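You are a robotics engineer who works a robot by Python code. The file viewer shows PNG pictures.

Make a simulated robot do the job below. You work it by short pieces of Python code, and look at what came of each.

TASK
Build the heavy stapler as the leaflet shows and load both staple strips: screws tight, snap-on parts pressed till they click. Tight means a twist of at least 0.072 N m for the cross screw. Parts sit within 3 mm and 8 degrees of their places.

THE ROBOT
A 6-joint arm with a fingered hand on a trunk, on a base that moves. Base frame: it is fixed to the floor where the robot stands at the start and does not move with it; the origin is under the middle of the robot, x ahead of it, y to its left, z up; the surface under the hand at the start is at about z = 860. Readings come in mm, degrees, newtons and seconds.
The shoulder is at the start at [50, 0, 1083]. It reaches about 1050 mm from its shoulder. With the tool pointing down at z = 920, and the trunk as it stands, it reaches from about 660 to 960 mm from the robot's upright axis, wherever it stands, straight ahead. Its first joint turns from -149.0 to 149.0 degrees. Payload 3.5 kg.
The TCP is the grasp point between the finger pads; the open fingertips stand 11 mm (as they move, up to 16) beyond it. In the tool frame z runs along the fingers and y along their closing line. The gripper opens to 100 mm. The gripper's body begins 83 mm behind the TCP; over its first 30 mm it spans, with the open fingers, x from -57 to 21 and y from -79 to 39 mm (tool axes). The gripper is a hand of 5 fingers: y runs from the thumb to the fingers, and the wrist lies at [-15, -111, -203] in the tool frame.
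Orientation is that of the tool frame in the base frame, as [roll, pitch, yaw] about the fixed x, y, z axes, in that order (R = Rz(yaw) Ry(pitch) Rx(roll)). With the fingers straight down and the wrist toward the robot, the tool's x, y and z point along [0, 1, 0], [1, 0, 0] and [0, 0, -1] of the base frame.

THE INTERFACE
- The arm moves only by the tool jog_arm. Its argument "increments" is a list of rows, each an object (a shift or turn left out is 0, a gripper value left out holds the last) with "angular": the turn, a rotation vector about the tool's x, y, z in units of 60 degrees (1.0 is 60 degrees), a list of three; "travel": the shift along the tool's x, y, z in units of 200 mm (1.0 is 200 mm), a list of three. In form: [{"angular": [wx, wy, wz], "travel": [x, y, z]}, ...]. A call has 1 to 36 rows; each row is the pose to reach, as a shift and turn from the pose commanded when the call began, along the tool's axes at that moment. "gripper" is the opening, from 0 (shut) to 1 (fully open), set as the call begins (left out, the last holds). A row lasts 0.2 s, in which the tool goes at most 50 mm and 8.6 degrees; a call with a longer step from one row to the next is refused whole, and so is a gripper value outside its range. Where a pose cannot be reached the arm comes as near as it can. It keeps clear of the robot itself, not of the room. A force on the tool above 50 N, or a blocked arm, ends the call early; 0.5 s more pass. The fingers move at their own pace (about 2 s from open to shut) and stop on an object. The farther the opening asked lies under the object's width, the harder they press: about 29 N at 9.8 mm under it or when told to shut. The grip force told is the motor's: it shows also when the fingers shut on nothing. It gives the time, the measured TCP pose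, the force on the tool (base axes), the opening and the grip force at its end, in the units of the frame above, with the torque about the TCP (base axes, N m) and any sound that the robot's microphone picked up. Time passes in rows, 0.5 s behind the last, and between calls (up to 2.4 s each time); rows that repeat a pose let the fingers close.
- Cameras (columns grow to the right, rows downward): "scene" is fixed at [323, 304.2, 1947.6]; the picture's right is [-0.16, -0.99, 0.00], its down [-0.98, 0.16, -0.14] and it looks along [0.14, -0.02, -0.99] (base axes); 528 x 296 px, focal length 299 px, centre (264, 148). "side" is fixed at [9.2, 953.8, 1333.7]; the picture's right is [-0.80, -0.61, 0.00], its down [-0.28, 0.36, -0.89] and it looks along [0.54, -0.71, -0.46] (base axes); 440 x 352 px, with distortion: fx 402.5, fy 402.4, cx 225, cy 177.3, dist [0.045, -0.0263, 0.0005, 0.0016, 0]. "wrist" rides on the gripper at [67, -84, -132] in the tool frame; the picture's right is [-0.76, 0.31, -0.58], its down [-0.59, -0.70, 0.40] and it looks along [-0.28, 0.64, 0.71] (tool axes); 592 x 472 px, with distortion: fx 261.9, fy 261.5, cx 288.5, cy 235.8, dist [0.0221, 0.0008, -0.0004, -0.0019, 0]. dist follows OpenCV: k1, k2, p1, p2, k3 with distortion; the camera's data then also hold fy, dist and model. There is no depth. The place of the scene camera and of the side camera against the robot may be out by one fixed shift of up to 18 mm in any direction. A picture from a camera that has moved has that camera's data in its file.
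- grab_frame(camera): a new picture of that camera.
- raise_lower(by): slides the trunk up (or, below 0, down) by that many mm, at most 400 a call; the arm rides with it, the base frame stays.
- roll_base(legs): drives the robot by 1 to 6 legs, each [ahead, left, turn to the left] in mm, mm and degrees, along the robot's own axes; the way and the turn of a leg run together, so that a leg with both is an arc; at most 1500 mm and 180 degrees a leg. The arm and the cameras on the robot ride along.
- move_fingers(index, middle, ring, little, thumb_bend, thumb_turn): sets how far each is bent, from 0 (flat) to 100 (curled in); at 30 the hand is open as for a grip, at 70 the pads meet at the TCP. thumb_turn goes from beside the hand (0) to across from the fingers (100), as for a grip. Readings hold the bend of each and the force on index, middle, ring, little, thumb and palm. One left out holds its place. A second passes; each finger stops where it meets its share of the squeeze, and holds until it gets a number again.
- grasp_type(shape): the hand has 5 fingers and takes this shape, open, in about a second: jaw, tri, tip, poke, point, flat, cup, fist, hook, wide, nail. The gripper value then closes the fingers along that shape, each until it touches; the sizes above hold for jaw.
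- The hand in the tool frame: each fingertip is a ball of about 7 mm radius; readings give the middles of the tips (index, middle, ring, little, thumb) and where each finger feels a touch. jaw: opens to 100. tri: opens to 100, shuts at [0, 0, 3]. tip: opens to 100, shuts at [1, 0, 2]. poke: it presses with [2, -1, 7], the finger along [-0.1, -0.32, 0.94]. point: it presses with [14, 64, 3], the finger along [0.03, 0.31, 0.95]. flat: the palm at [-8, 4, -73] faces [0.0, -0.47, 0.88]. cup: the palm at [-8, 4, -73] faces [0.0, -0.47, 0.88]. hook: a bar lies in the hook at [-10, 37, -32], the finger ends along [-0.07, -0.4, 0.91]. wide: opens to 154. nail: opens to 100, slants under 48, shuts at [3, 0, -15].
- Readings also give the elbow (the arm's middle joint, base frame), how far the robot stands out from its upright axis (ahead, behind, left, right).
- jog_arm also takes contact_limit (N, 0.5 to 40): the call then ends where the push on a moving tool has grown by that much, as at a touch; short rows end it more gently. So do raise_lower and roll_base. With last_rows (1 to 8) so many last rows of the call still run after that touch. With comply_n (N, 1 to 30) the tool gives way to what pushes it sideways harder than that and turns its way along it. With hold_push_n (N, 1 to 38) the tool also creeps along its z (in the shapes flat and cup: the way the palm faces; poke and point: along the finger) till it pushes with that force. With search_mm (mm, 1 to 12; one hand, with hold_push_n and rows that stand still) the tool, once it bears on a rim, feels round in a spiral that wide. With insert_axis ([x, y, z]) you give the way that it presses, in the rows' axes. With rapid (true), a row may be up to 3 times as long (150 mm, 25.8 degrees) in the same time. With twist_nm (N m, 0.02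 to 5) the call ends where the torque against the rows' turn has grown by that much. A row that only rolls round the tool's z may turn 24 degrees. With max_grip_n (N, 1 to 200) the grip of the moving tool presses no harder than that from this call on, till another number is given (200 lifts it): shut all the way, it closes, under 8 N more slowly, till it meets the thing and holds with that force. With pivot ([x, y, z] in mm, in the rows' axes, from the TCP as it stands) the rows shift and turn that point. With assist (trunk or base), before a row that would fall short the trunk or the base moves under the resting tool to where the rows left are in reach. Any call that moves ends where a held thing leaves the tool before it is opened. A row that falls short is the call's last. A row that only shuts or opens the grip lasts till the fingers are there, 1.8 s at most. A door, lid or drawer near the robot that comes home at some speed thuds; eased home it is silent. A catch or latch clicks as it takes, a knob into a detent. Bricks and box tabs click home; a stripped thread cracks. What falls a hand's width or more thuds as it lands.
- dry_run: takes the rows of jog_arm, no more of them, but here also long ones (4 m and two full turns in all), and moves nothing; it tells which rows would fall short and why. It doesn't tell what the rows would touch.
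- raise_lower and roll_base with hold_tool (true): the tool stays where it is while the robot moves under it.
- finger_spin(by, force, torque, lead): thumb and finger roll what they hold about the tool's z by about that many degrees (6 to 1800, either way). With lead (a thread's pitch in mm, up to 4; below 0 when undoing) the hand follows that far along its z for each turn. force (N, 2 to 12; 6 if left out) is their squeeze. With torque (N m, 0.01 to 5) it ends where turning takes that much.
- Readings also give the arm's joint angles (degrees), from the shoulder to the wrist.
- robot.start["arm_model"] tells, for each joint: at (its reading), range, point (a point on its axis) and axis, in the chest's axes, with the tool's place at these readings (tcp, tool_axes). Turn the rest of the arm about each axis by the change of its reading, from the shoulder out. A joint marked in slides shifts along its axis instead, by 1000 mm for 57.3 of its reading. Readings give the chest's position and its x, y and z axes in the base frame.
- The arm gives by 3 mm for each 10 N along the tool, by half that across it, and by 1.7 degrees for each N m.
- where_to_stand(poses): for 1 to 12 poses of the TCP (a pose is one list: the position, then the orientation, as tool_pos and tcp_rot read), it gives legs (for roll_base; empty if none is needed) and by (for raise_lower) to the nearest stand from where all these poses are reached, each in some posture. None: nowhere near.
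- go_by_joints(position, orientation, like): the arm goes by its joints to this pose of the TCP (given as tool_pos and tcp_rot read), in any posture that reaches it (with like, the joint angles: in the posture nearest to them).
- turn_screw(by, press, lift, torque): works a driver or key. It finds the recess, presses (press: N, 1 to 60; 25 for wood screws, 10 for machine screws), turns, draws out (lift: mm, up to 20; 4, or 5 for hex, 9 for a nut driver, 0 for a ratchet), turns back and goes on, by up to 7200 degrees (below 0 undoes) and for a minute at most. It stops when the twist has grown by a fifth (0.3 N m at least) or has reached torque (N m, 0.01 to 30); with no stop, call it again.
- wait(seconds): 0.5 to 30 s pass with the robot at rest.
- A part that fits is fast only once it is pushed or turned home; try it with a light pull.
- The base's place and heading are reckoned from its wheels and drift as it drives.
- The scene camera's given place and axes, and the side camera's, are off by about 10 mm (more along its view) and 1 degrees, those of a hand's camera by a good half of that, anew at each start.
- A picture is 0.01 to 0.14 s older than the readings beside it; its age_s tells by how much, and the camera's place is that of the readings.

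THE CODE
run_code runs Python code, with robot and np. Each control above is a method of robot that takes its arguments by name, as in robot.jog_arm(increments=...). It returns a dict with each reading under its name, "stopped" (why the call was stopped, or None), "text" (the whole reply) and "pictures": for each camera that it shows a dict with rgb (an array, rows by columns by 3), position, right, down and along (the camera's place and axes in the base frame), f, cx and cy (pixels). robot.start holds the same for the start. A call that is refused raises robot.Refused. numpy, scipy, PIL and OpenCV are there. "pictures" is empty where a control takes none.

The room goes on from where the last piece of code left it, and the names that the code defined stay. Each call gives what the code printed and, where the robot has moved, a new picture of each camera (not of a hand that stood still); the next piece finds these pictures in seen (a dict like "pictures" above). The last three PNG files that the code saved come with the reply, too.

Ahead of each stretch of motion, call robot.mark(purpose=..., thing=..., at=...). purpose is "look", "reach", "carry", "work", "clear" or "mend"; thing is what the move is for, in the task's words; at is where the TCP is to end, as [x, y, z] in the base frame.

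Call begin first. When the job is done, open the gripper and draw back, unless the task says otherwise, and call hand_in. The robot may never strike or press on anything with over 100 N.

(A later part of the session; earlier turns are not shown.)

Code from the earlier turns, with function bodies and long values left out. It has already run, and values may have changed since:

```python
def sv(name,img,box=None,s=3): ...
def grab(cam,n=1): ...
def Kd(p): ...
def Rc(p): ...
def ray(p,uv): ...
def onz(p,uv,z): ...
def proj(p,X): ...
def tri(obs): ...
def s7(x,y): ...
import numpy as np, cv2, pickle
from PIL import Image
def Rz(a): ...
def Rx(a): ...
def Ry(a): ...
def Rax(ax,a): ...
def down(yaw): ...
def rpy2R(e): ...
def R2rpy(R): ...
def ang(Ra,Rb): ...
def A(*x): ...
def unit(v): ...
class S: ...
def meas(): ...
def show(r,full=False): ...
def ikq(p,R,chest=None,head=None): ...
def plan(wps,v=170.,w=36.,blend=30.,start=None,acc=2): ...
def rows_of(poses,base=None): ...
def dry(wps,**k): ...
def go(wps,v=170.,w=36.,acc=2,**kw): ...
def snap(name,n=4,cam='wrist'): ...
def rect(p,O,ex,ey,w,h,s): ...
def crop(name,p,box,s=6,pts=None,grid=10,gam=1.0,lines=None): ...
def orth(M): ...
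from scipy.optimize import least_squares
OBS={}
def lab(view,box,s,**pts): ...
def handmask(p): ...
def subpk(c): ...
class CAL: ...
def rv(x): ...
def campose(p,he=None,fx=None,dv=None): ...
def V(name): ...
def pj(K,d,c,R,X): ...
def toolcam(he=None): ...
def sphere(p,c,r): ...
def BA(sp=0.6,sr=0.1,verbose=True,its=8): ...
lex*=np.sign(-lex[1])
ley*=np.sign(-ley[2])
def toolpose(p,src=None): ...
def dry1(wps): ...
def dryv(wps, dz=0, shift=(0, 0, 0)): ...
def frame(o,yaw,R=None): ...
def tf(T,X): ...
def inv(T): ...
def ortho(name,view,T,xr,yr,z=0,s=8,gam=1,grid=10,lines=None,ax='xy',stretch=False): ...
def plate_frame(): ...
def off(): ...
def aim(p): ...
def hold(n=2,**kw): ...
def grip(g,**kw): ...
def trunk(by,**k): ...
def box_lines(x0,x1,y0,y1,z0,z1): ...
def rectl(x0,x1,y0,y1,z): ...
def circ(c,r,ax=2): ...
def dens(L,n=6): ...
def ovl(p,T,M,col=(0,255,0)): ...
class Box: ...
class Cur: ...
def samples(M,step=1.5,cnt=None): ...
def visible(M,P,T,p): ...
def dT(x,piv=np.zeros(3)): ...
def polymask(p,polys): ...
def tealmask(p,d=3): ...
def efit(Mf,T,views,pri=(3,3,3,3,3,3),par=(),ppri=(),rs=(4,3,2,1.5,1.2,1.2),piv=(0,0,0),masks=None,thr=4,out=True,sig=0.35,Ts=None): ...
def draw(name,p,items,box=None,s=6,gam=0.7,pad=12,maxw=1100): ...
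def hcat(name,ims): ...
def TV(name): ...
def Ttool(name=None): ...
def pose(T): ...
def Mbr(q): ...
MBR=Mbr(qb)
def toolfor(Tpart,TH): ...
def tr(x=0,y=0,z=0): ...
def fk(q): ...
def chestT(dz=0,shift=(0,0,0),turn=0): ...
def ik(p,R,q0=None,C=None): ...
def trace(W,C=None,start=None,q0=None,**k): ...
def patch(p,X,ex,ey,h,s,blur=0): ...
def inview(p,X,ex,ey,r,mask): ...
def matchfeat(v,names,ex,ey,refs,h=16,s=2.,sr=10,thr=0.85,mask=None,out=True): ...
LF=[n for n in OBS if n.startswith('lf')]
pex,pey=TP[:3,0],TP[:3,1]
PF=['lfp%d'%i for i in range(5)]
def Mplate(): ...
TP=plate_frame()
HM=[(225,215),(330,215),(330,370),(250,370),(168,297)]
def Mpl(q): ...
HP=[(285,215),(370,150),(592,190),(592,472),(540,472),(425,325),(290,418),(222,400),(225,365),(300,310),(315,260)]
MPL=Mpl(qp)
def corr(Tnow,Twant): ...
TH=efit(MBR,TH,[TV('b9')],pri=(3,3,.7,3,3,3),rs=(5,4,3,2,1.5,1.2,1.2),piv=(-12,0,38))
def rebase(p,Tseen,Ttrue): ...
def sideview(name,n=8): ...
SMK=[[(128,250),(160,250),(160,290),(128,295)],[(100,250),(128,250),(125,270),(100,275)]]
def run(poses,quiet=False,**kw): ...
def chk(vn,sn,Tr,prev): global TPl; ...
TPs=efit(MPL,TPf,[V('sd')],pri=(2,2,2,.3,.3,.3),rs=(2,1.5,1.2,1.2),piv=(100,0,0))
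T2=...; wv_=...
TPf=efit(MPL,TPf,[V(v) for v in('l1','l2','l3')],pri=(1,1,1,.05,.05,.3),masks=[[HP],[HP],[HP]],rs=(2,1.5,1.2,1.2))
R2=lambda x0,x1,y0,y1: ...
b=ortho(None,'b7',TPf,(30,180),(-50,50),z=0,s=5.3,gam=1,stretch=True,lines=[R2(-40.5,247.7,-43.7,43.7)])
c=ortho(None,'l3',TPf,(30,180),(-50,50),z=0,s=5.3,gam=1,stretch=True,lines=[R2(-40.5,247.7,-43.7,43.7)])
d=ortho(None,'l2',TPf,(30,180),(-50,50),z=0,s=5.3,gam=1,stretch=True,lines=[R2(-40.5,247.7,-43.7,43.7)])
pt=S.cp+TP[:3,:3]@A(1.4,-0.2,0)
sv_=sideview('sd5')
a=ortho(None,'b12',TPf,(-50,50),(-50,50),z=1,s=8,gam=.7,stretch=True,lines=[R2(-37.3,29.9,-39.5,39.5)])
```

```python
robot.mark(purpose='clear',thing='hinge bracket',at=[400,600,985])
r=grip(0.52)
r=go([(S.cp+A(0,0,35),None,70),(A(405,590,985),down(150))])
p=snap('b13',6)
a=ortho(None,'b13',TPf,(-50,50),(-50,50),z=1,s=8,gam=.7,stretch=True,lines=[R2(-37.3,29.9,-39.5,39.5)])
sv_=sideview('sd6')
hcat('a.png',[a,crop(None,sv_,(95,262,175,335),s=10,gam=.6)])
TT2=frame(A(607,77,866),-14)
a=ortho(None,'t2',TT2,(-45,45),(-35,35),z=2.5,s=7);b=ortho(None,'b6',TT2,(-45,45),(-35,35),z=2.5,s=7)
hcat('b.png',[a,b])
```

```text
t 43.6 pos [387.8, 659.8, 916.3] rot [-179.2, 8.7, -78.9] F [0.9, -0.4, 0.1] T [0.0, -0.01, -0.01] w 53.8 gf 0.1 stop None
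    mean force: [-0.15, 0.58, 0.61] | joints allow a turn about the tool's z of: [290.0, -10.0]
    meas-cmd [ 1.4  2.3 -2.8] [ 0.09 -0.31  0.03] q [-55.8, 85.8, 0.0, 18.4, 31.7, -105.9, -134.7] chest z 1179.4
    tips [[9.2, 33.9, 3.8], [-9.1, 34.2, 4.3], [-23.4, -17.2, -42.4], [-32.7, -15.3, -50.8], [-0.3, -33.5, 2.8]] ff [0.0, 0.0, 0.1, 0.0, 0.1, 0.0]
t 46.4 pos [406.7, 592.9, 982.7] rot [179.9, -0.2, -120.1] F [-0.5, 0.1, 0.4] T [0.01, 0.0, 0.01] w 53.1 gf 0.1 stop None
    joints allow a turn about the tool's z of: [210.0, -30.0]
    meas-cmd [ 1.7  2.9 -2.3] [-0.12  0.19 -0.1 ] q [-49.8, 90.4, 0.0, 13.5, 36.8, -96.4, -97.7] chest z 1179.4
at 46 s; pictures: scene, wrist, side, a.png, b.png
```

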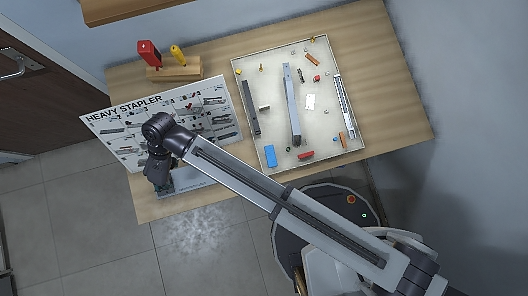

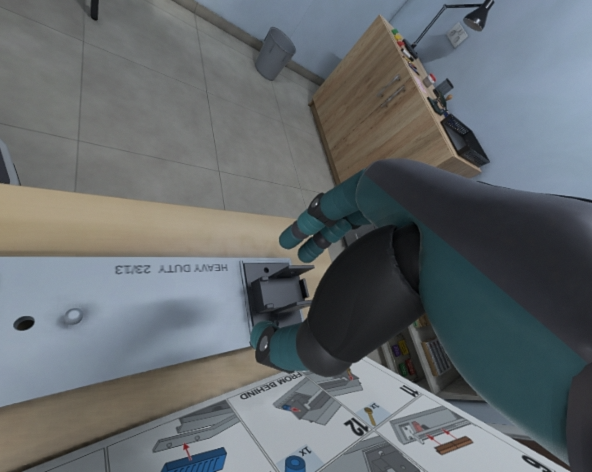

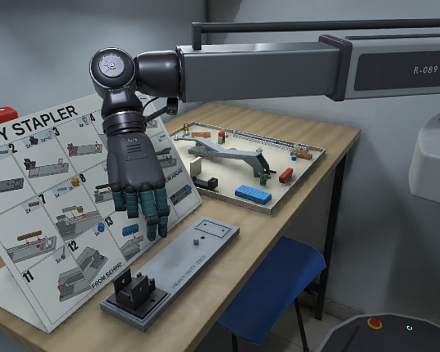

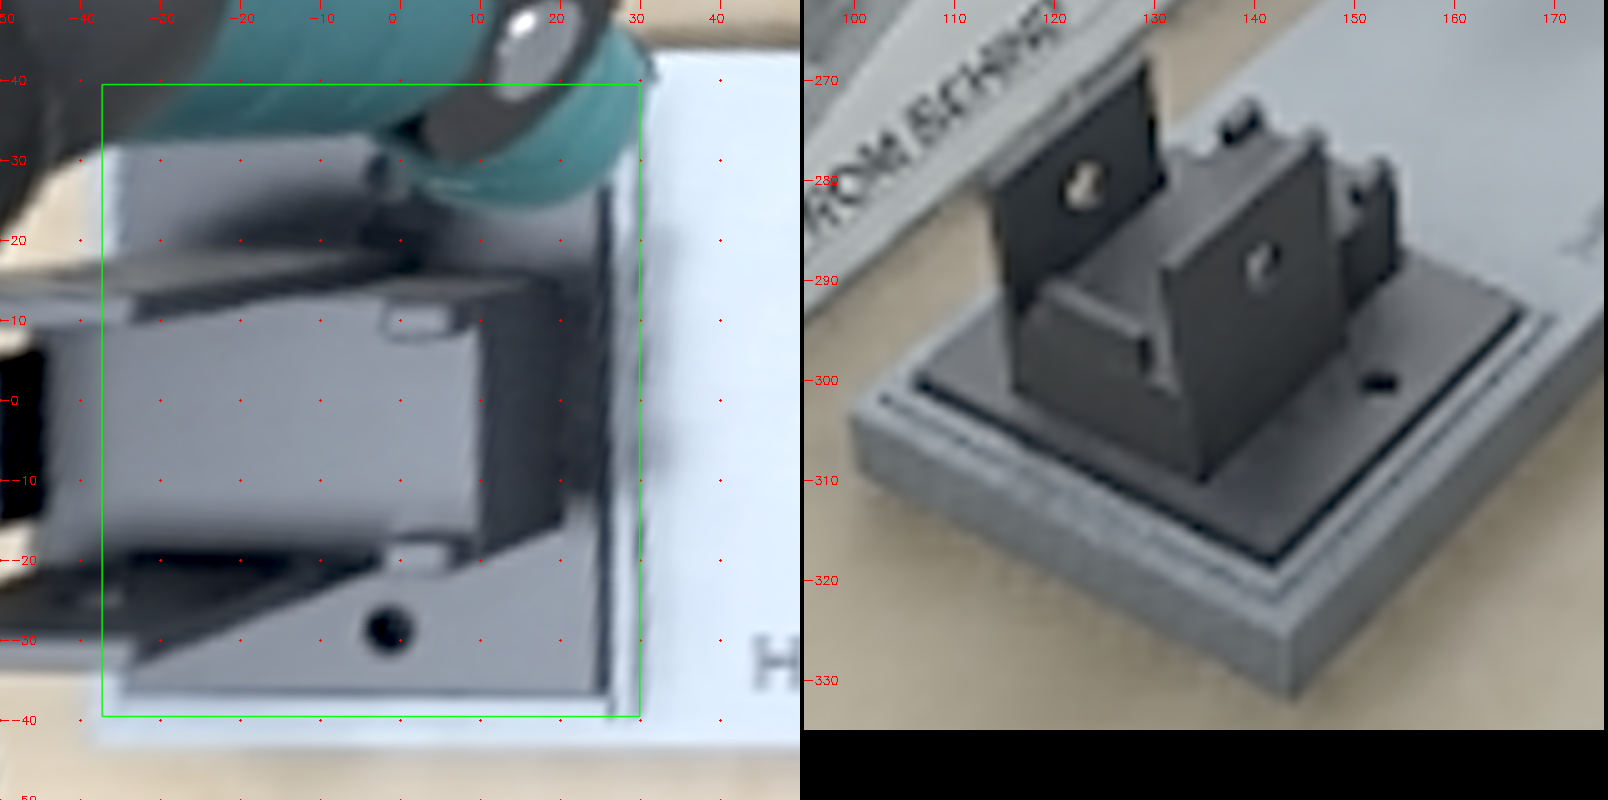

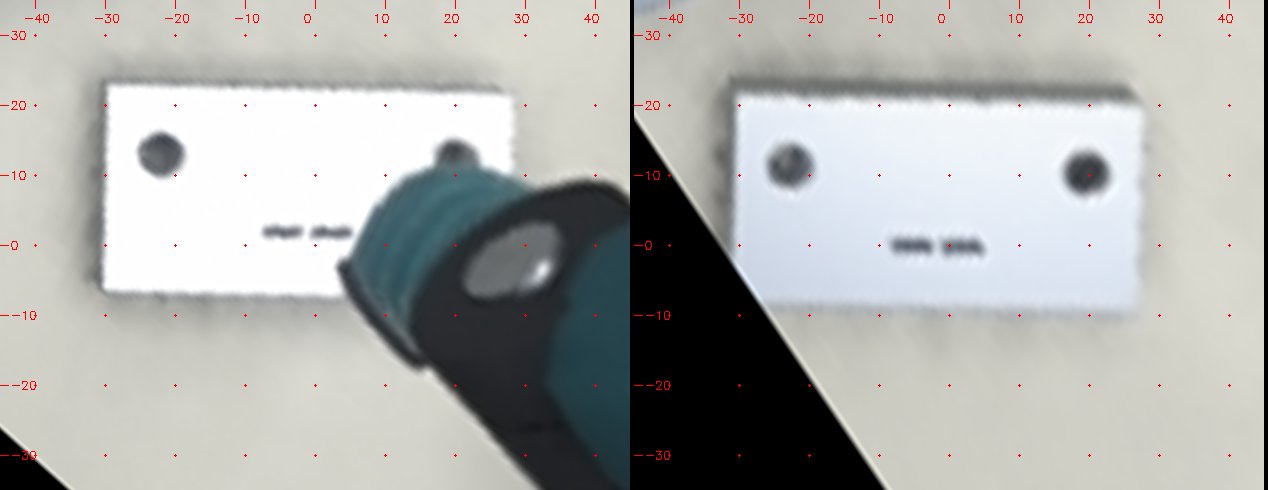

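```python
an=A(608,85.2,870); ap=tf(TPf,(216.7,0,0)); print(ap)
W=[(A(480,400,990),down(112)),(A(590,230,985),down(85)),(an+A(0,0,55),down(74.7))]
Q=trace(W); dry(W)
W2=[(an,down(74.7)),(an+A(0,0,90),down(60)),(A(590,230,975),down(0)),(A(470,370,950),down(-65)),(ap+A(0,0,30),down(-83.4)),(ap,down(-83.4))]
Q=trace(W2,start=W[-1],q0=Q[-1]); print(dry1(W+W2[:3]))
print(robot.where_to_stand(poses=[list(map(float,np.r_[ap,R2rpy(down(-83.4))]))])['text'])
```

```text
[413.05 431.88 877.86]
n 19 min [-49.2  84.5   0.    3.7  35.9 -96.  -96.8] max [  3.   91.3   0.   12.9  37.1 -78.2 -76.5] end [  3.   84.5   0.    3.8  37.  -78.2 -83.4] bad []
19 every row is in reach
fingertips at the last pose, as now bent (base frame): [[609.0, 121.0, 918.0], [627.0, 117.0, 918.0], [627.0, 64.0, 963.0], [637.0, 62.0, 971.0], [600.0, 54.0, 919.0]]
n 28 min [ -58.2   80.9    0.    -0.9  -36.9 -111.   -85.1] max [  3.   89.7   0.    9.3  37.4 -52.3 139.2] end [ -58.2   81.2    0.     9.3  -23.4 -110.   139.2] bad [(7, 3), (8, 3), (9, 3), (10, 3), (11, 3), (12, 3), (13, 3), (14, 3)]
would fall short: row 6 (row 6: joint 3 at its end (1 is at the shoulder); short by 98.0 mm and 40.0 degrees; another posture of the arm reaches the last pose; with assist the robot looks for a place from which the rows are in reach)
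legs: []
by: 0.0
at 46 s; pictures: scene, wrist, side
```

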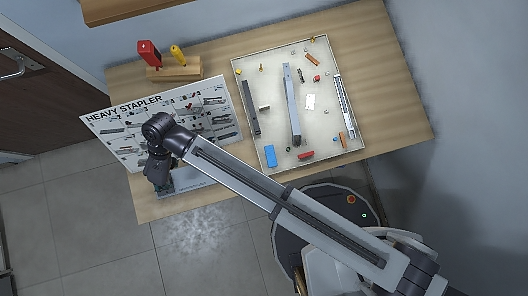

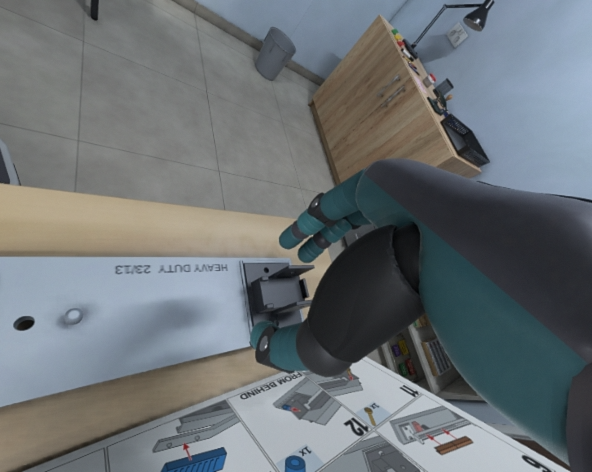

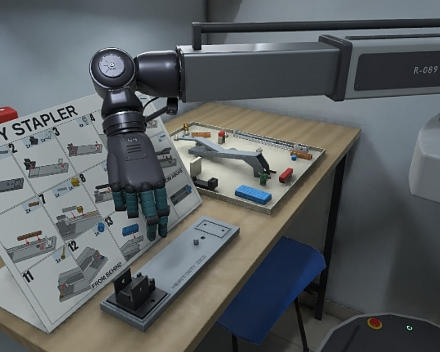

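```python
robot.mark(purpose='reach',thing='anvil plate',at=[608,85,875])
r=robot.grasp_type(shape='nail'); S.last=r; print(r['fingertips'],r['grip_width'])
OFF=A(1,2,-2)
W=[(A(480,400,990),down(112)),(A(590,230,985),down(85)),(an+A(0,0,50)-OFF,down(74.7)),(an+A(0,0,28)-OFF,down(74.7),60)]
r=go(W,gripper=0.41); print(r['fingertips'],r['bend'])
p=snap('a1',6)
TT2=frame(A(608,85.2,870.4),-15.3)
a=ortho(None,'a1',TT2,(-45,45),(-35,35),z=0,s=8,lines=[R2(-29,29,-15,15)])
tc=toolcam(); b=crop(None,p,(200,200,360,360),5,lines=[sphere(tc,c,7) for c in p['tips'][[0,1,4]]],gam=.7)
hcat('a.png',[a,b])
```

```text
[[1.3, 54.5, 0.1], [-8.9, -9.9, -30.3], [-22.8, -17.3, -41.4], [-32.5, -16.1, -48.8], [0.0, -56.5, 2.5]] 99.4
t 52.4 pos [608.4, 84.1, 898.1] rot [179.9, 0.0, 164.6] F [1.0, 0.3, 0.0] T [-0.01, 0.01, 0.02] w 40.5 gf 0.1 stop None
    joints allow a turn about the tool's z of: [40.0, -80.0]
    meas-cmd [ 1.4  0.9 -1.9] [ 0.1  -0.03 -0.1 ] q [2.9, 81.6, 0.0, 4.0, 37.4, -75.7, -85.1] chest z 1179.8
[[1.9, 28.4, -14.7], [-9.0, -10.2, -31.8], [-22.8, -17.3, -41.4], [-32.5, -16.1, -48.8], [0.5, -28.1, -13.5]] [64.0, 91.0, 94.0, 96.0, 44.0, 100.0]
at 52 s; pictures: scene, wrist, side, a.png
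```

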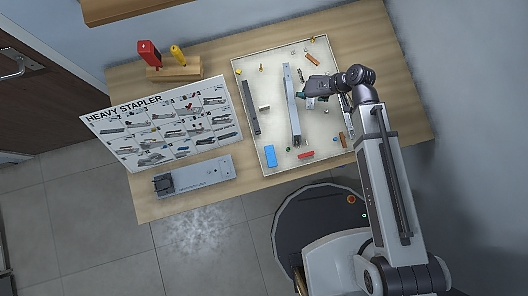

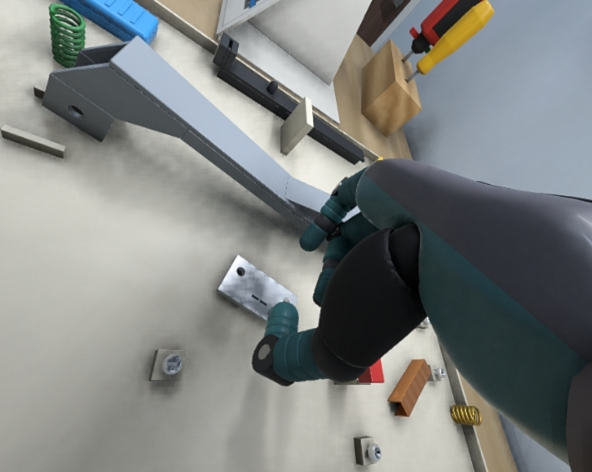

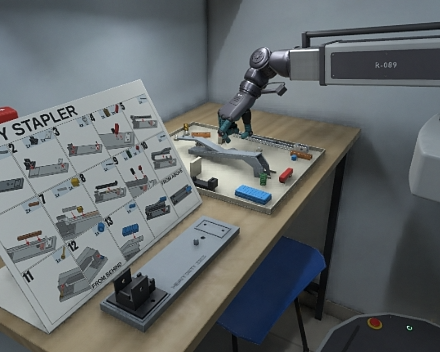

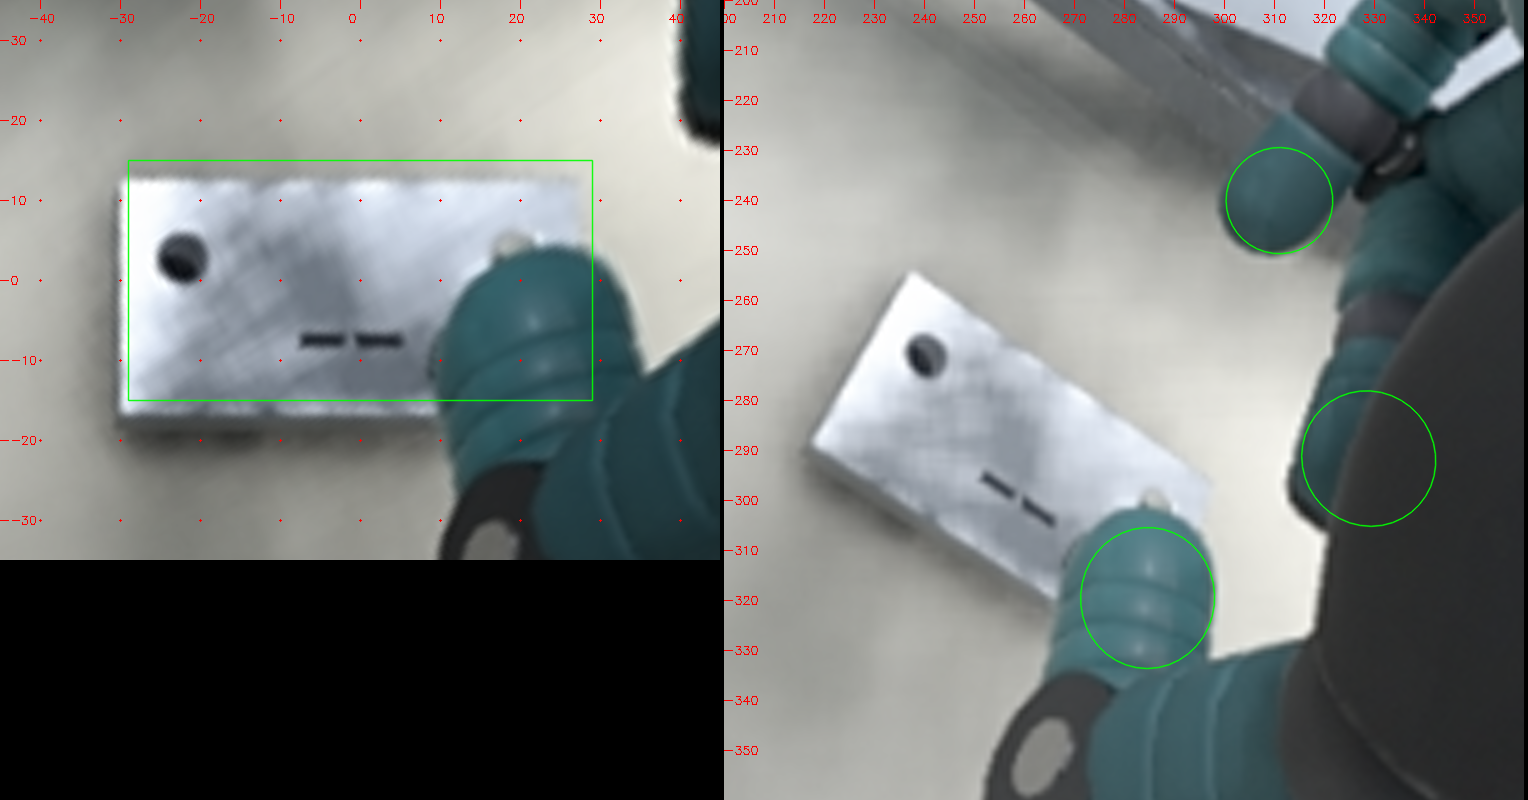

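```python
OFF=A(1.2,1.2,-1.9)
pt=A(608.3,83.8,864)-OFF
r=go([(pt,None)],v=50,contact_limit=3)
r=run([(S.cp,S.cR)]*6,hold_push_n=3); print(r['fingertips'],r['finger forces'])
p=snap('a2',4); crop('a.png',p,(220,200,380,360),6,gam=.7,grid=20)
```

```text
t 54.4 pos [608.3, 82.7, 862.7] rot [179.9, 0.0, 164.6] F [-0.5, -0.2, -0.1] T [0.0, -0.01, -0.01] w 40.5 gf 0.1 stop None
    joints allow a turn about the tool's z of: [40.0, -90.0]
    meas-cmd [ 1.2  0.1 -3.2] [ 0.1  -0.03 -0.1 ] q [2.9, 78.1, 0.0, 4.4, 38.0, -73.0, -87.4] chest z 1179.8
t 56.1 pos [608.3, 83.5, 859.4] rot [179.8, 0.0, 164.6] F [-0.6, 1.2, 2.2] T [0.03, -0.02, 0.03] w 40.7 gf 0.0 stop None
    mean force: [-0.01, 0.16, 0.91] | touch: [[4.6, 28.3, -5.8], -, -, -, [-2.3, -28.7, -6.2]] | joints allow a turn about the tool's z of: [40.0, -90.0]
    meas-cmd [ 1.2  1.2 -1.9] [ 0.19 -0.05 -0.1 ] q [3.0, 77.6, 0.0, 4.4, 38.2, -72.6, -87.8] chest z 1179.9
[[1.6, 27.3, -14.6], [-9.0, -10.2, -31.8], [-22.8, -17.3, -41.4], [-32.5, -16.1, -48.8], [0.5, -28.1, -13.5]] [1.9, 0.1, 0.0, 0.1, 0.4, 0.0]
at 56 s; pictures: scene, wrist, side, a.png
```

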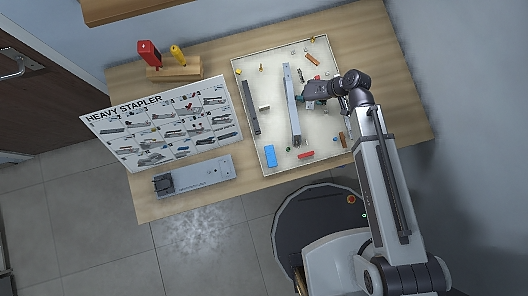

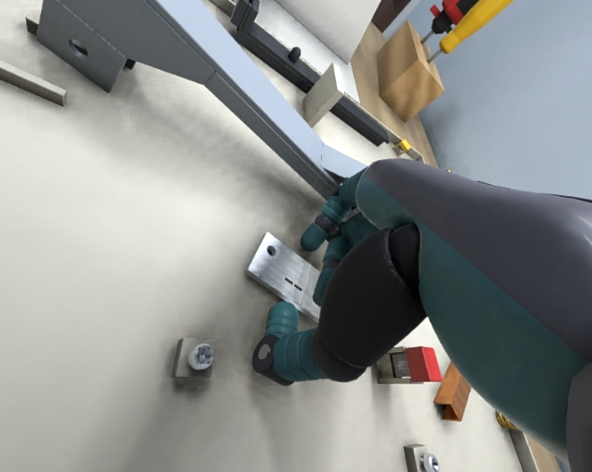

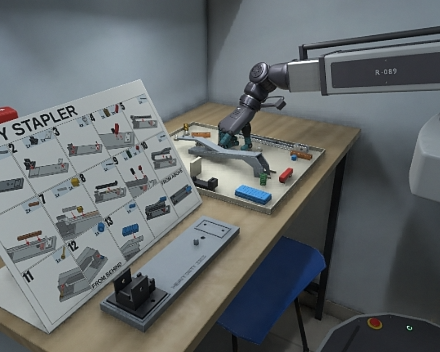

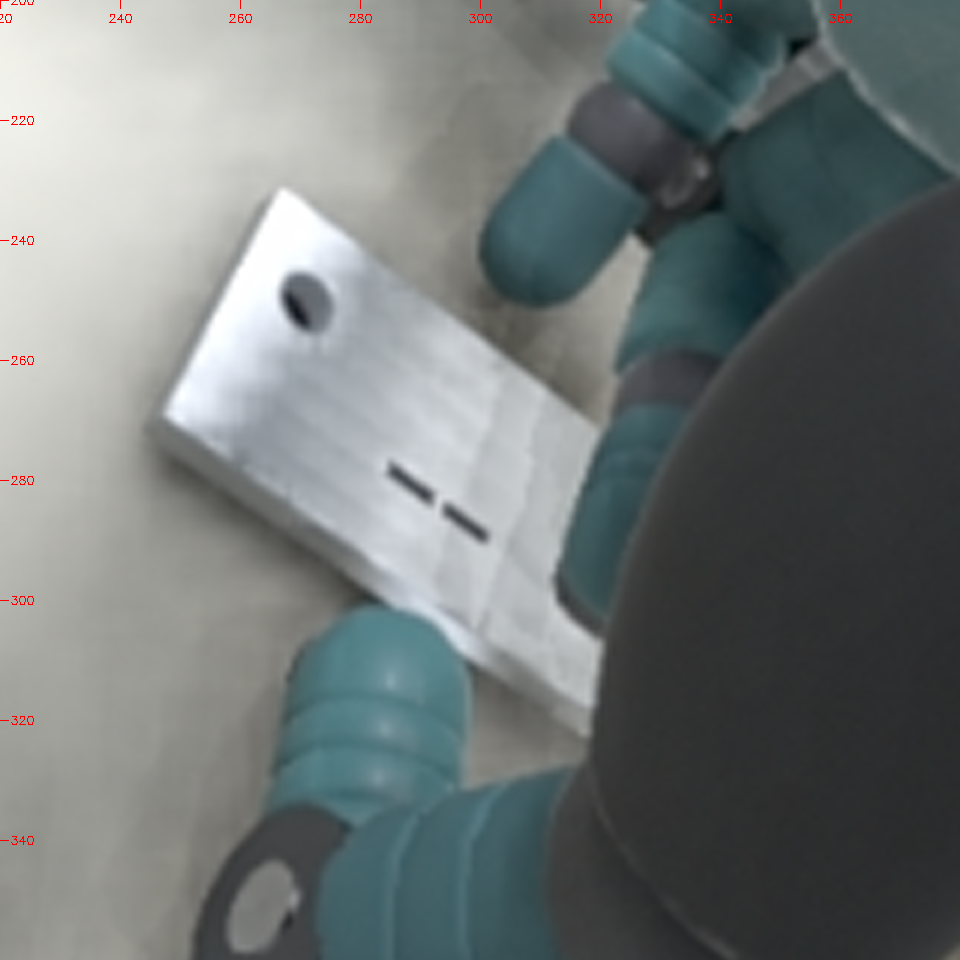

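```python
r=run([(S.cp,S.cR)]*8,gripper=0.0,max_grip_n=6,hold_push_n=3); print(r['fingertips'],r['finger forces'])
p=snap('a3',4); crop('a.png',p,(220,200,380,360),6,gam=.7,grid=20)
```

```text
t 58.2 pos [607.7, 83.2, 859.8] rot [179.8, 0.0, 164.6] F [-1.0, -1.1, 5.2] T [0.04, 0.01, -0.01] w 23.6 gf 6.2 stop None
    mean force: [0.33, 0.05, 3.11] | touch: [[1.7, 16.3, -10.5], -, -, -, [-0.3, -14.0, -7.9]] | joints allow a turn about the tool's z of: [40.0, -90.0]
    meas-cmd [ 1.2  1.2 -1.9] [ 0.19 -0.05 -0.1 ] q [3.0, 77.7, 0.0, 4.4, 38.2, -72.7, -87.8] chest z 1179.9
[[3.4, 18.2, -14.6], [-8.7, -16.4, -43.8], [-23.0, -18.9, -50.8], [-31.9, -17.1, -59.1], [2.5, -21.7, -15.0]] [7.5, 0.0, 0.0, 0.0, 7.6, 0.1]
at 58 s; pictures: scene, wrist, side, a.png
```

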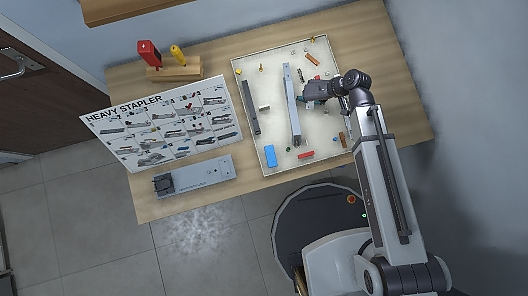

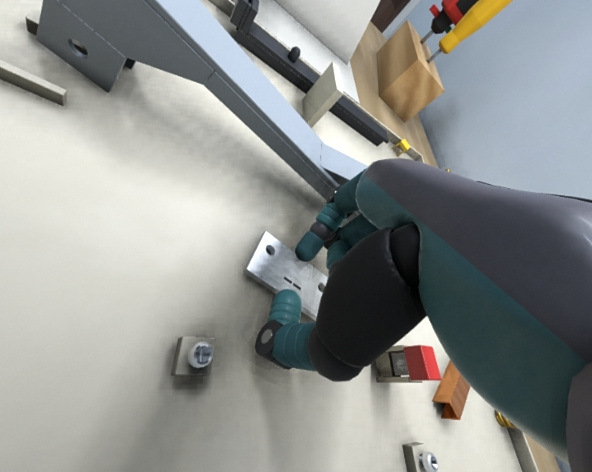

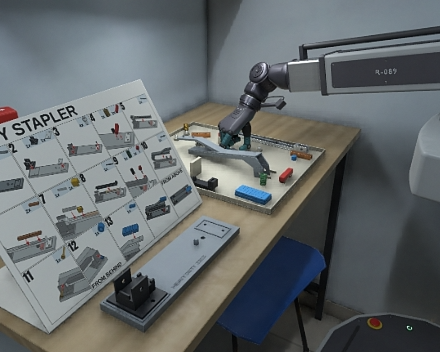

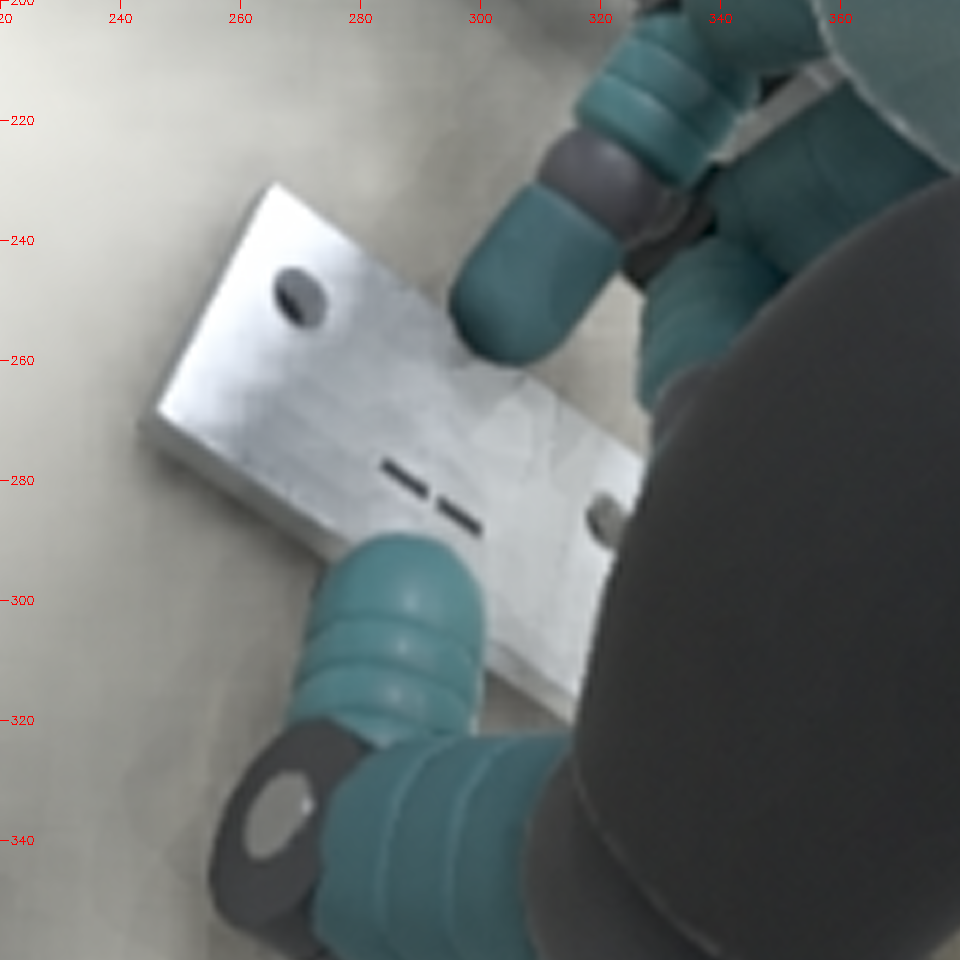

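```python
robot.mark(purpose='carry',thing='anvil plate',at=[413,432,873])
r=run([(S.cp+A(0,0,d),S.cR) for d in (3,9,17,25,33,40)]); print(r['fingertips'],r['finger forces'])
p=snap('a4',6); crop('a.png',p,(220,200,380,360),6,gam=.7,grid=20)
```

```text
t 59.8 pos [608.9, 83.8, 897.7] rot [179.9, 0.0, 164.6] F [-0.2, -0.6, -0.9] T [0.0, -0.02, 0.03] w 22.3 gf 6.2 stop None
    touch: [[-1.5, 16.6, -7.1], -, -, -, [-1.2, -14.5, -6.9]] | joints allow a turn about the tool's z of: [40.0, -80.0]
    meas-cmd [ 2.4  1.8 -4. ] [ 0.1  -0.03 -0.1 ] q [3.0, 81.6, 0.0, 4.0, 37.4, -75.8, -85.2] chest z 1179.8
[[2.9, 17.7, -13.8], [-7.8, -16.2, -48.9], [-23.2, -19.3, -55.3], [-31.7, -17.3, -62.1], [3.6, -20.1, -14.8]] [6.1, 0.1, 0.0, 0.0, 5.9, 0.0]
at 60 s; pictures: scene, wrist, side, a.png
```

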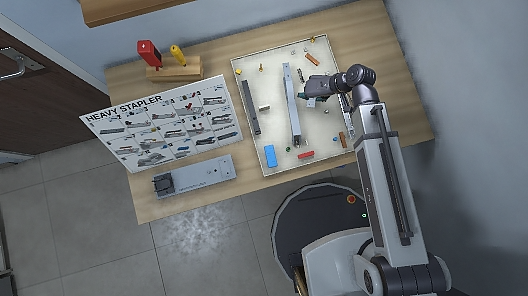

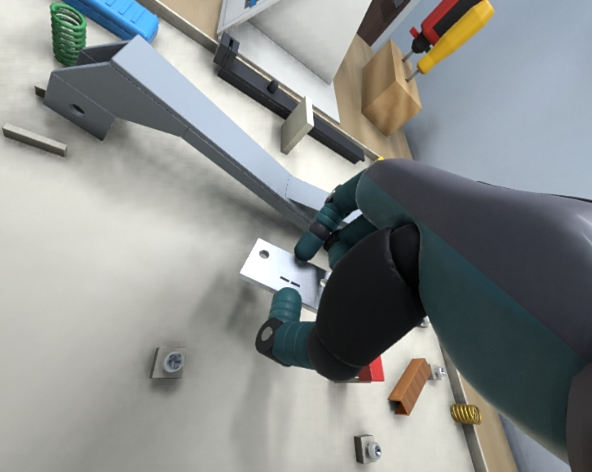

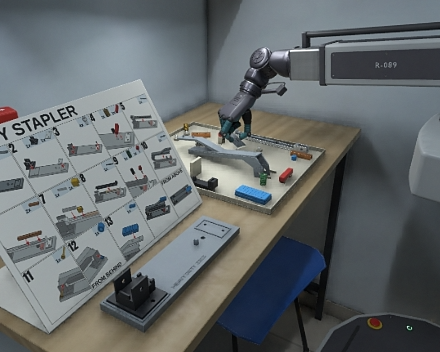

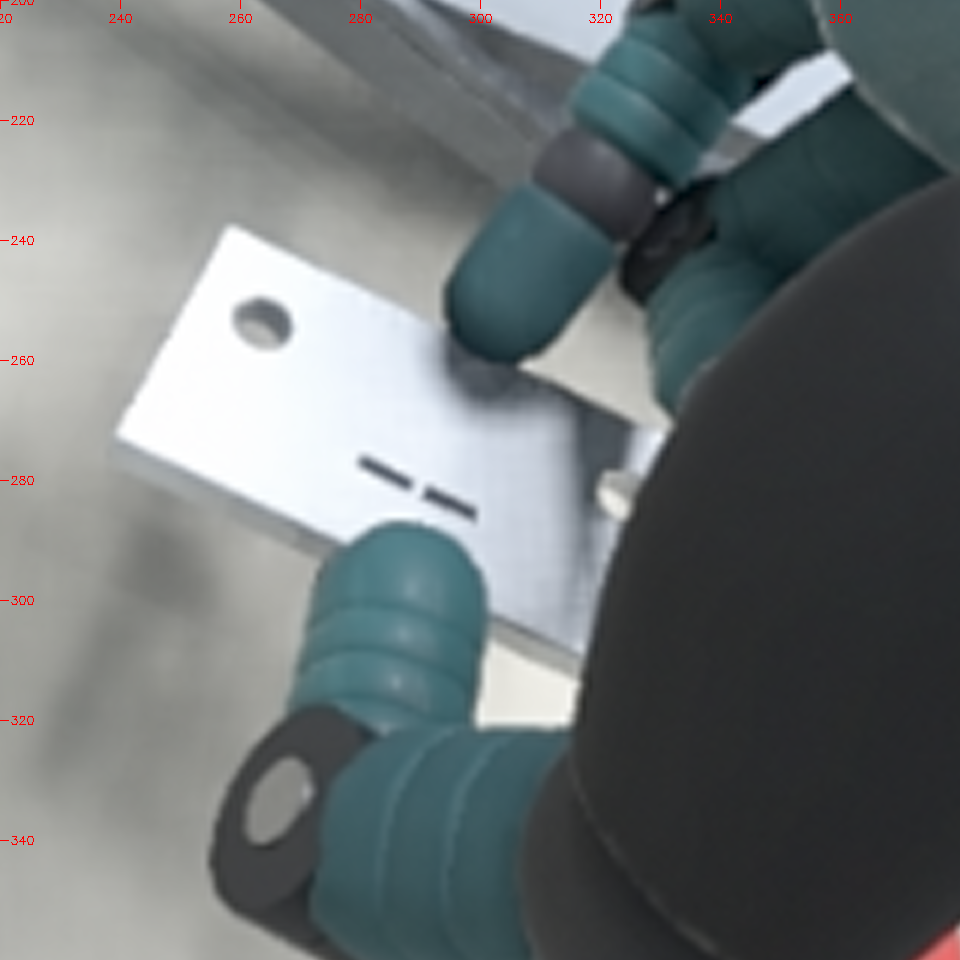

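```python
def pnp(T0,obs,pri=(3,3,3,5,5,5),piv=(0,0,0),sig=0.3,out=True):
    pri=np.array(pri,float); piv=np.array(piv,float)
    def f(x):
        T=T0@dT(x,piv); return np.r_[np.concatenate([((proj(p,tf(T,X))-np.array(uv))/sig).ravel() for p,X,uv in obs]),x/pri]
    r=least_squares(f,np.zeros(6),method='lm')
    if out: print('pnp',r.x,'+-',np.sqrt(np.diag(np.linalg.inv(r.jac.T@r.jac))),'res',(r.fun[:-6]*sig).round(1))
    return T0@dT(r.x,piv)
def px(box,s,*q): return np.array([(box[0]+a/s,box[1]+b/s) for a,b in q])
Rin=np.array([[0,1,0],[1,0,0],[0,0,-1.]])  # part x=tool y, part y=tool x, part z=-tool z
XA=A((15,29,0),(-15,29,0),(5.3,21,0),(-5.2,6.4,0),(-5.2,-6.4,0))
TA3=pnp(frame(A(0,0,-9),0,Rin),[(TV('a3'),XA,px((220,200),6,(275,181),(156,410),(300,297),(382,462),(482,531)))],pri=(5,5,1,.5,.5,5)); print(TA3[:3,3])
TA=pnp(TA3,[(TV('a4'),XA,px((220,200),6,(231,223),(116,434),(263,323),(359,461),(477,516)))],pri=(2,2,1,15,5,5)); print(TA[:3,3],pose(frame(A(0,0,0),0,Rin.T)@TA))
```

```text
pnp [ 0.96  1.74  0.57 -0.19  0.35  0.09] +- [0.38 0.22 0.52 0.41 0.42 0.34] res [-0.   0.  -0.1  0.3  0.5 -0.1  0.  -0.2 -0.4 -0. ]
[ 1.74  0.96 -9.57]
pnp [  0.6    0.87  -1.5  -16.79   4.39  -0.98] +- [0.4  0.22 0.57 0.87 0.85 0.43] res [-0.3  0.2 -0.3  0.1  0.4 -0.4  0.4 -0.1 -0.1  0.2]
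[ 2.6   1.56 -8.07] xyz [1.56 2.6  8.07] yaw -1.53 pitch 4.53 roll -17.06
at 60 s; pictures: none, as the robot has not moved
```

```python
apos=tf(TPf,(216.65,0,0))
W=[(A(615,95,965),down(58),110),(A(625,235,975),down(-2)),(A(548,300,960),down(-36)),(A(470,372,935),down(-66)),(apos+A(0,0,30)-OFF,down(-83.4),100)]
Q=trace(W); dry(W)
if Q[:,3].min()>0.1:
    r=go(W,v=140,w=32,acc=3,max_grip_n=8); print(r['fingertips'],r['finger forces'])
    p=snap('a5',6); crop('a.png',p,(170,190,380,380),6,gam=.8,grid=20)
```

```text
n 27 min [ -58.1   82.7    0.     0.6  -36.9 -112.6  -83.3] max [  3.   89.7   0.    9.1  37.1 -52.4 137.9] end [ -58.1   84.     0.     9.1  -23.9 -112.6  137.9] bad []
27 every row is in reach
fingertips at the last pose, as now bent (base frame): [[418.0, 415.0, 920.0], [404.0, 448.0, 955.0], [388.0, 449.0, 961.0], [380.0, 446.0, 969.0], [414.0, 453.0, 921.0]]
t 66.2 pos [413.6, 432.9, 906.3] rot [-179.9, -0.3, 6.5] F [0.0, -0.5, -1.2] T [-0.03, 0.01, 0.0] w 21.5 gf 7.9 stop None
    touch: [[-2.6, 16.1, -7.5], -, -, -, [-0.6, -14.2, -6.6]] | joints allow a turn about the tool's z of: [10.0, -90.0]
    meas-cmd [ 1.76  2.17 -3.46] [ 0.13 -0.29 -0.1 ] q [-58.0, 83.7, 0.0, 9.1, -23.8, -112.1, 138.1] chest z 1181.0
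[[1.9, 17.5, -14.8], [-7.8, -16.2, -48.9], [-23.2, -19.3, -55.3], [-31.7, -17.3, -62.1], [3.5, -20.2, -14.1]] [7.7, 0.0, 0.0, 0.1, 7.6, 0.0]
at 66 s; pictures: scene, wrist, side, a.png
```

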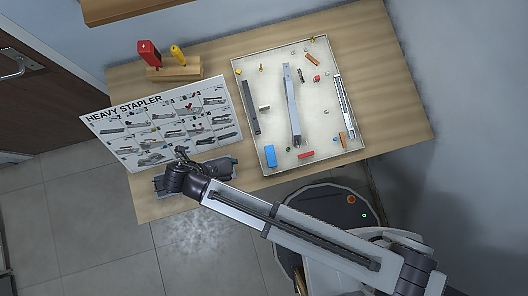

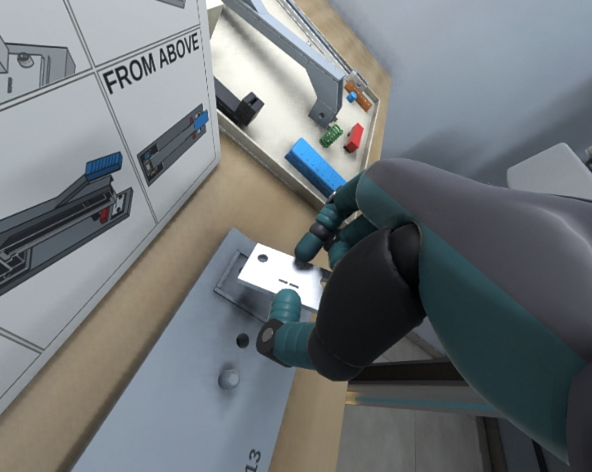

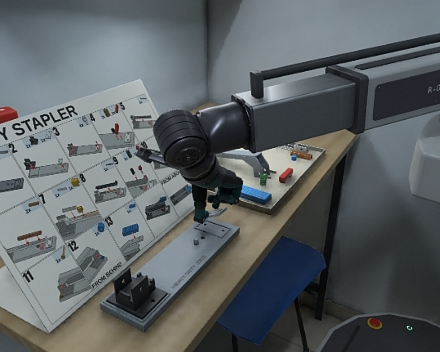

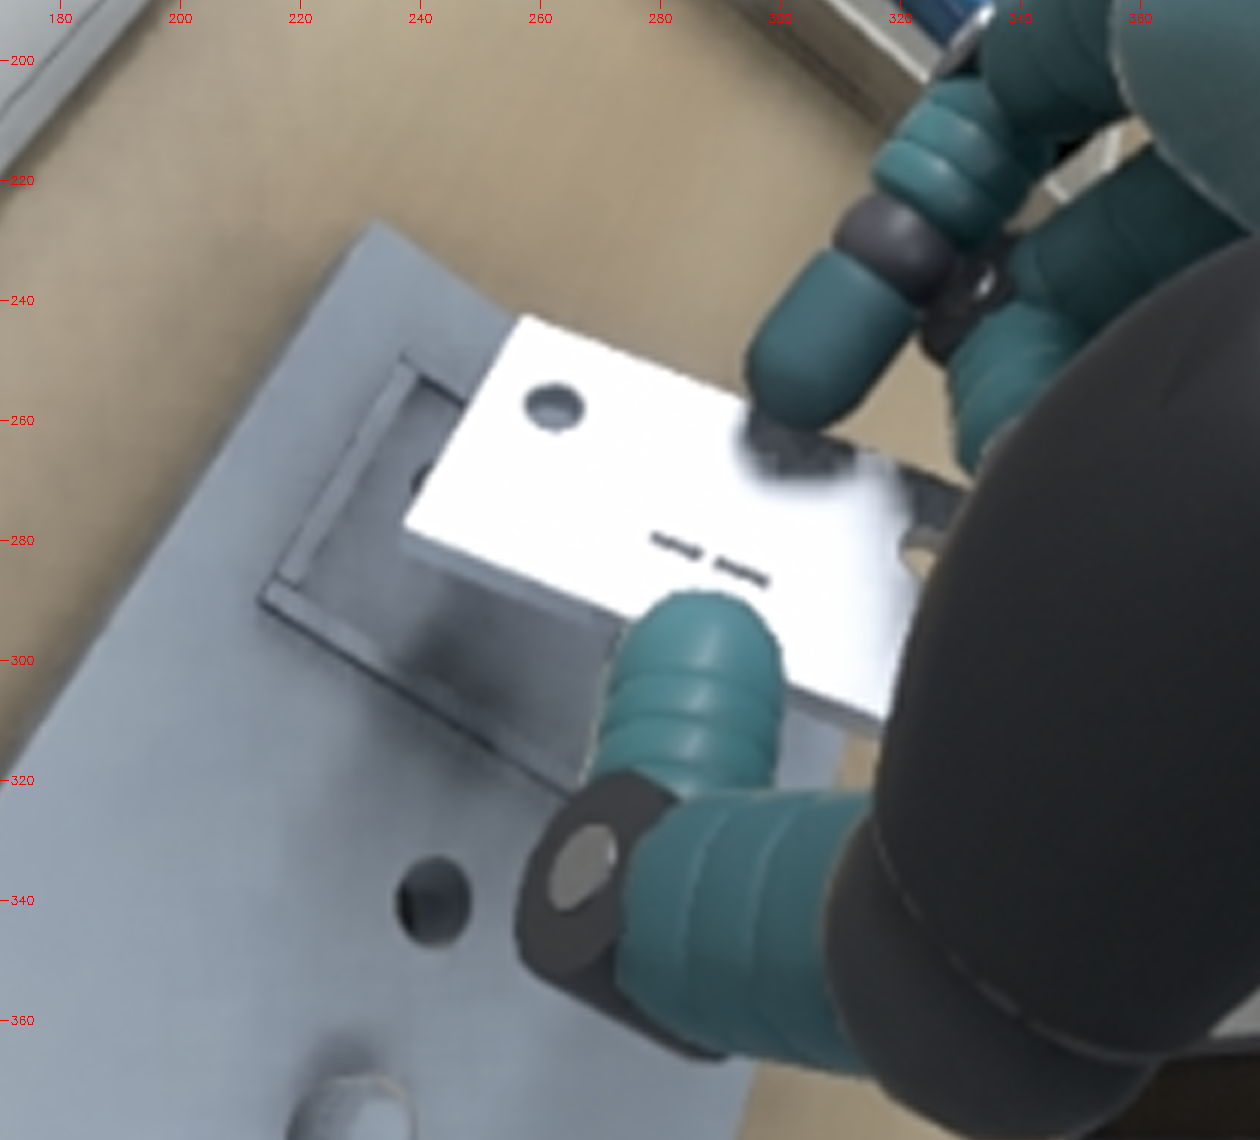

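```python
lab('a5',(170,190),6,PcFR=(375,218),SH=(434,902))
matchfeat('a5',LF,lex,ley,['l1','l2'],h=14,sr=8)
for v in('b13',):
    matchfeat(v,PF,pex,pey,['b8','b7','l3','l2'],h=16,s=3.,sr=10,thr=0.8); matchfeat(v,['SH'],pex,pey,['l2'],h=22,s=3.,sr=12,thr=0.7); matchfeat(v,LF,lex,ley,['l3','l2'],h=14,sr=8)
BA(sp=0.6,sr=0.08)
def plate_frame2():
    X=CAL.X; b=(X['BH1']+X['BH2'])/2; a=(X['AH1']+X['AH2'])/2; d=a-b
    z=np.mean([X[n][2] for n in('PcFL','PcFR','PcNR','SH','lfp0','lfp1','lfp2','lfp3','AH1','BH1')])
    return frame(A(b[0],b[1],z),np.degrees(np.arctan2(d[1],d[0])))
TP=plate_frame2(); print(pose(TP))
for n in('BH1','BH2','AH1','AH2','SH','PcFL','PcFR','PcNR','lfp0','lfp1','lfp2','lfp3'): print(n,tf(inv(TP),CAL.X[n]))
TA=pnp(TA,[(TV('a5'),XA,px((170,190),6,(524,313),(403,523),(554,407),(651,537),(770,583)))],pri=(2,2,1,15,5,5),piv=(0,-4,-1.5)); print(TA[:3,3])
print(pose(inv(TP)@Ttool('a5')@TA))
a=ortho(None,'a5',TP,(170,260),(-30,50),z=2.2,s=9,gam=.9,lines=[R2(201,232.3,-29.9,29.9)]); b=ortho(None,'l1',TP,(170,260),(-30,50),z=2.2,s=9,stretch=True,lines=[R2(201,232.3,-29.9,29.9)]); hcat('a.png',[a,b])
```

```text
a5 matched 0 
b13 matched 4 [-1.02 -0.42]
b13 matched 1 [-0.23 -0.11]
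b13 matched 19 [-2.96 -0.79]
mix cost 225.2 he [-1.2  -1.11  2.32 -0.17 -0.51  0.06] +- [0.25 0.32 0.65 0.07 0.05 0.06] tips [ 0.65  1.35  0.39  0.67  0.25  0.44  0.27  0.43 -0.4   0.33  0.25 -0.45]
{'scene': array([-19.26,   6.16,  -1.06,  -0.23,  -0.5 ,   0.27]), 'side': array([-10.09,  -6.27,   0.46,  -0.29,   0.47,  -0.23])}
a5 [-1.27 -0.56  0.07  0.    0.02 -0.  ] 2 rms 0.23 []
b1 [-0.03 -0.39 -0.18 -0.01  0.06  0.02] 18 rms 0.18 []
b10 [-0.52  0.29 -0.48  0.02  0.   -0.03] 4 rms 0.04 []
b11 [-0.28  0.77  0.49 -0.01  0.01 -0.01] 4 rms 0.04 []
b13 [ 0.25 -1.23 -1.42  0.14  0.04 -0.15] 24 rms 0.21 [('SH', array([1. , 0.3]))]
b7 [-0.08 -0.05 -0.42  0.07 -0.01 -0.05] 13 rms 0.09 []
b8 [ 0.59 -1.06 -0.66 -0.   -0.02  0.01] 4 rms 0.04 []
b9 [ 0.44  0.37 -0.46  0.   -0.01 -0.01] 4 rms 0.05 []
l1 [-0.4   1.25  1.57  0.06 -0.02  0.06] 55 rms 0.06 []
l2 [0.18 0.04 0.31 0.03 0.07 0.11] 96 rms 0.29 [('SH', array([1.4, 0.7])), ('lfp2', array([1.7, 1.7])), ('lfp3', array([1.7, 1.7]))]
l3 [ 0.4   0.06  0.02 -0.05  0.03  0.02] 72 rms 0.06 []
sc None 14 rms 0.18 []
sd None 81 rms 0.18 [('lfp1', array([0.6, 1.7]))]
t1 [ 0.51 -0.89  0.56  0.01 -0.   -0.04] 14 rms 0.11 []
t2 [ 0.65  0.72  0.46  0.05 -0.04  0.  ] 27 rms 0.18 []
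w0 [-0.4   0.68  0.16  0.07  0.02  0.05] 12 rms 0.09 []
xyz [388.2  647.07 877.31] yaw -83.38 pitch 0.00 roll 0.00
BH1 [-0.04 27.69  2.11]
BH2 [  0.04 -27.69   1.86]
AH1 [220.19  20.66   2.39]
AH2 [220.53 -20.66   2.16]
SH [182.29  -0.     0.21]
PcFL [-39.96  43.73   0.55]
PcFR [247.38  43.28   1.21]
PcNR [247.03 -43.56   1.79]
lfp0 [ 50.64 -32.1   -1.79]
lfp1 [ 62.48 -32.    -1.62]
lfp2 [125.03 -32.53  -2.45]
lfp3 [135.1  -32.51  -2.39]
pnp [-0.12  0.08 -1.1  -8.23 -1.21 -1.4 ] +- [0.46 0.09 0.63 0.91 0.9  0.46] res [-0.3  0.2 -0.3  0.1  0.4 -0.3  0.1 -0.3  0.   0.3]
[ 2.35  1.37 -6.39]
xyz [217.63   1.65  35.77] yaw -2.48 pitch 3.05 roll -25.20
at 66 s; pictures: a.png
```

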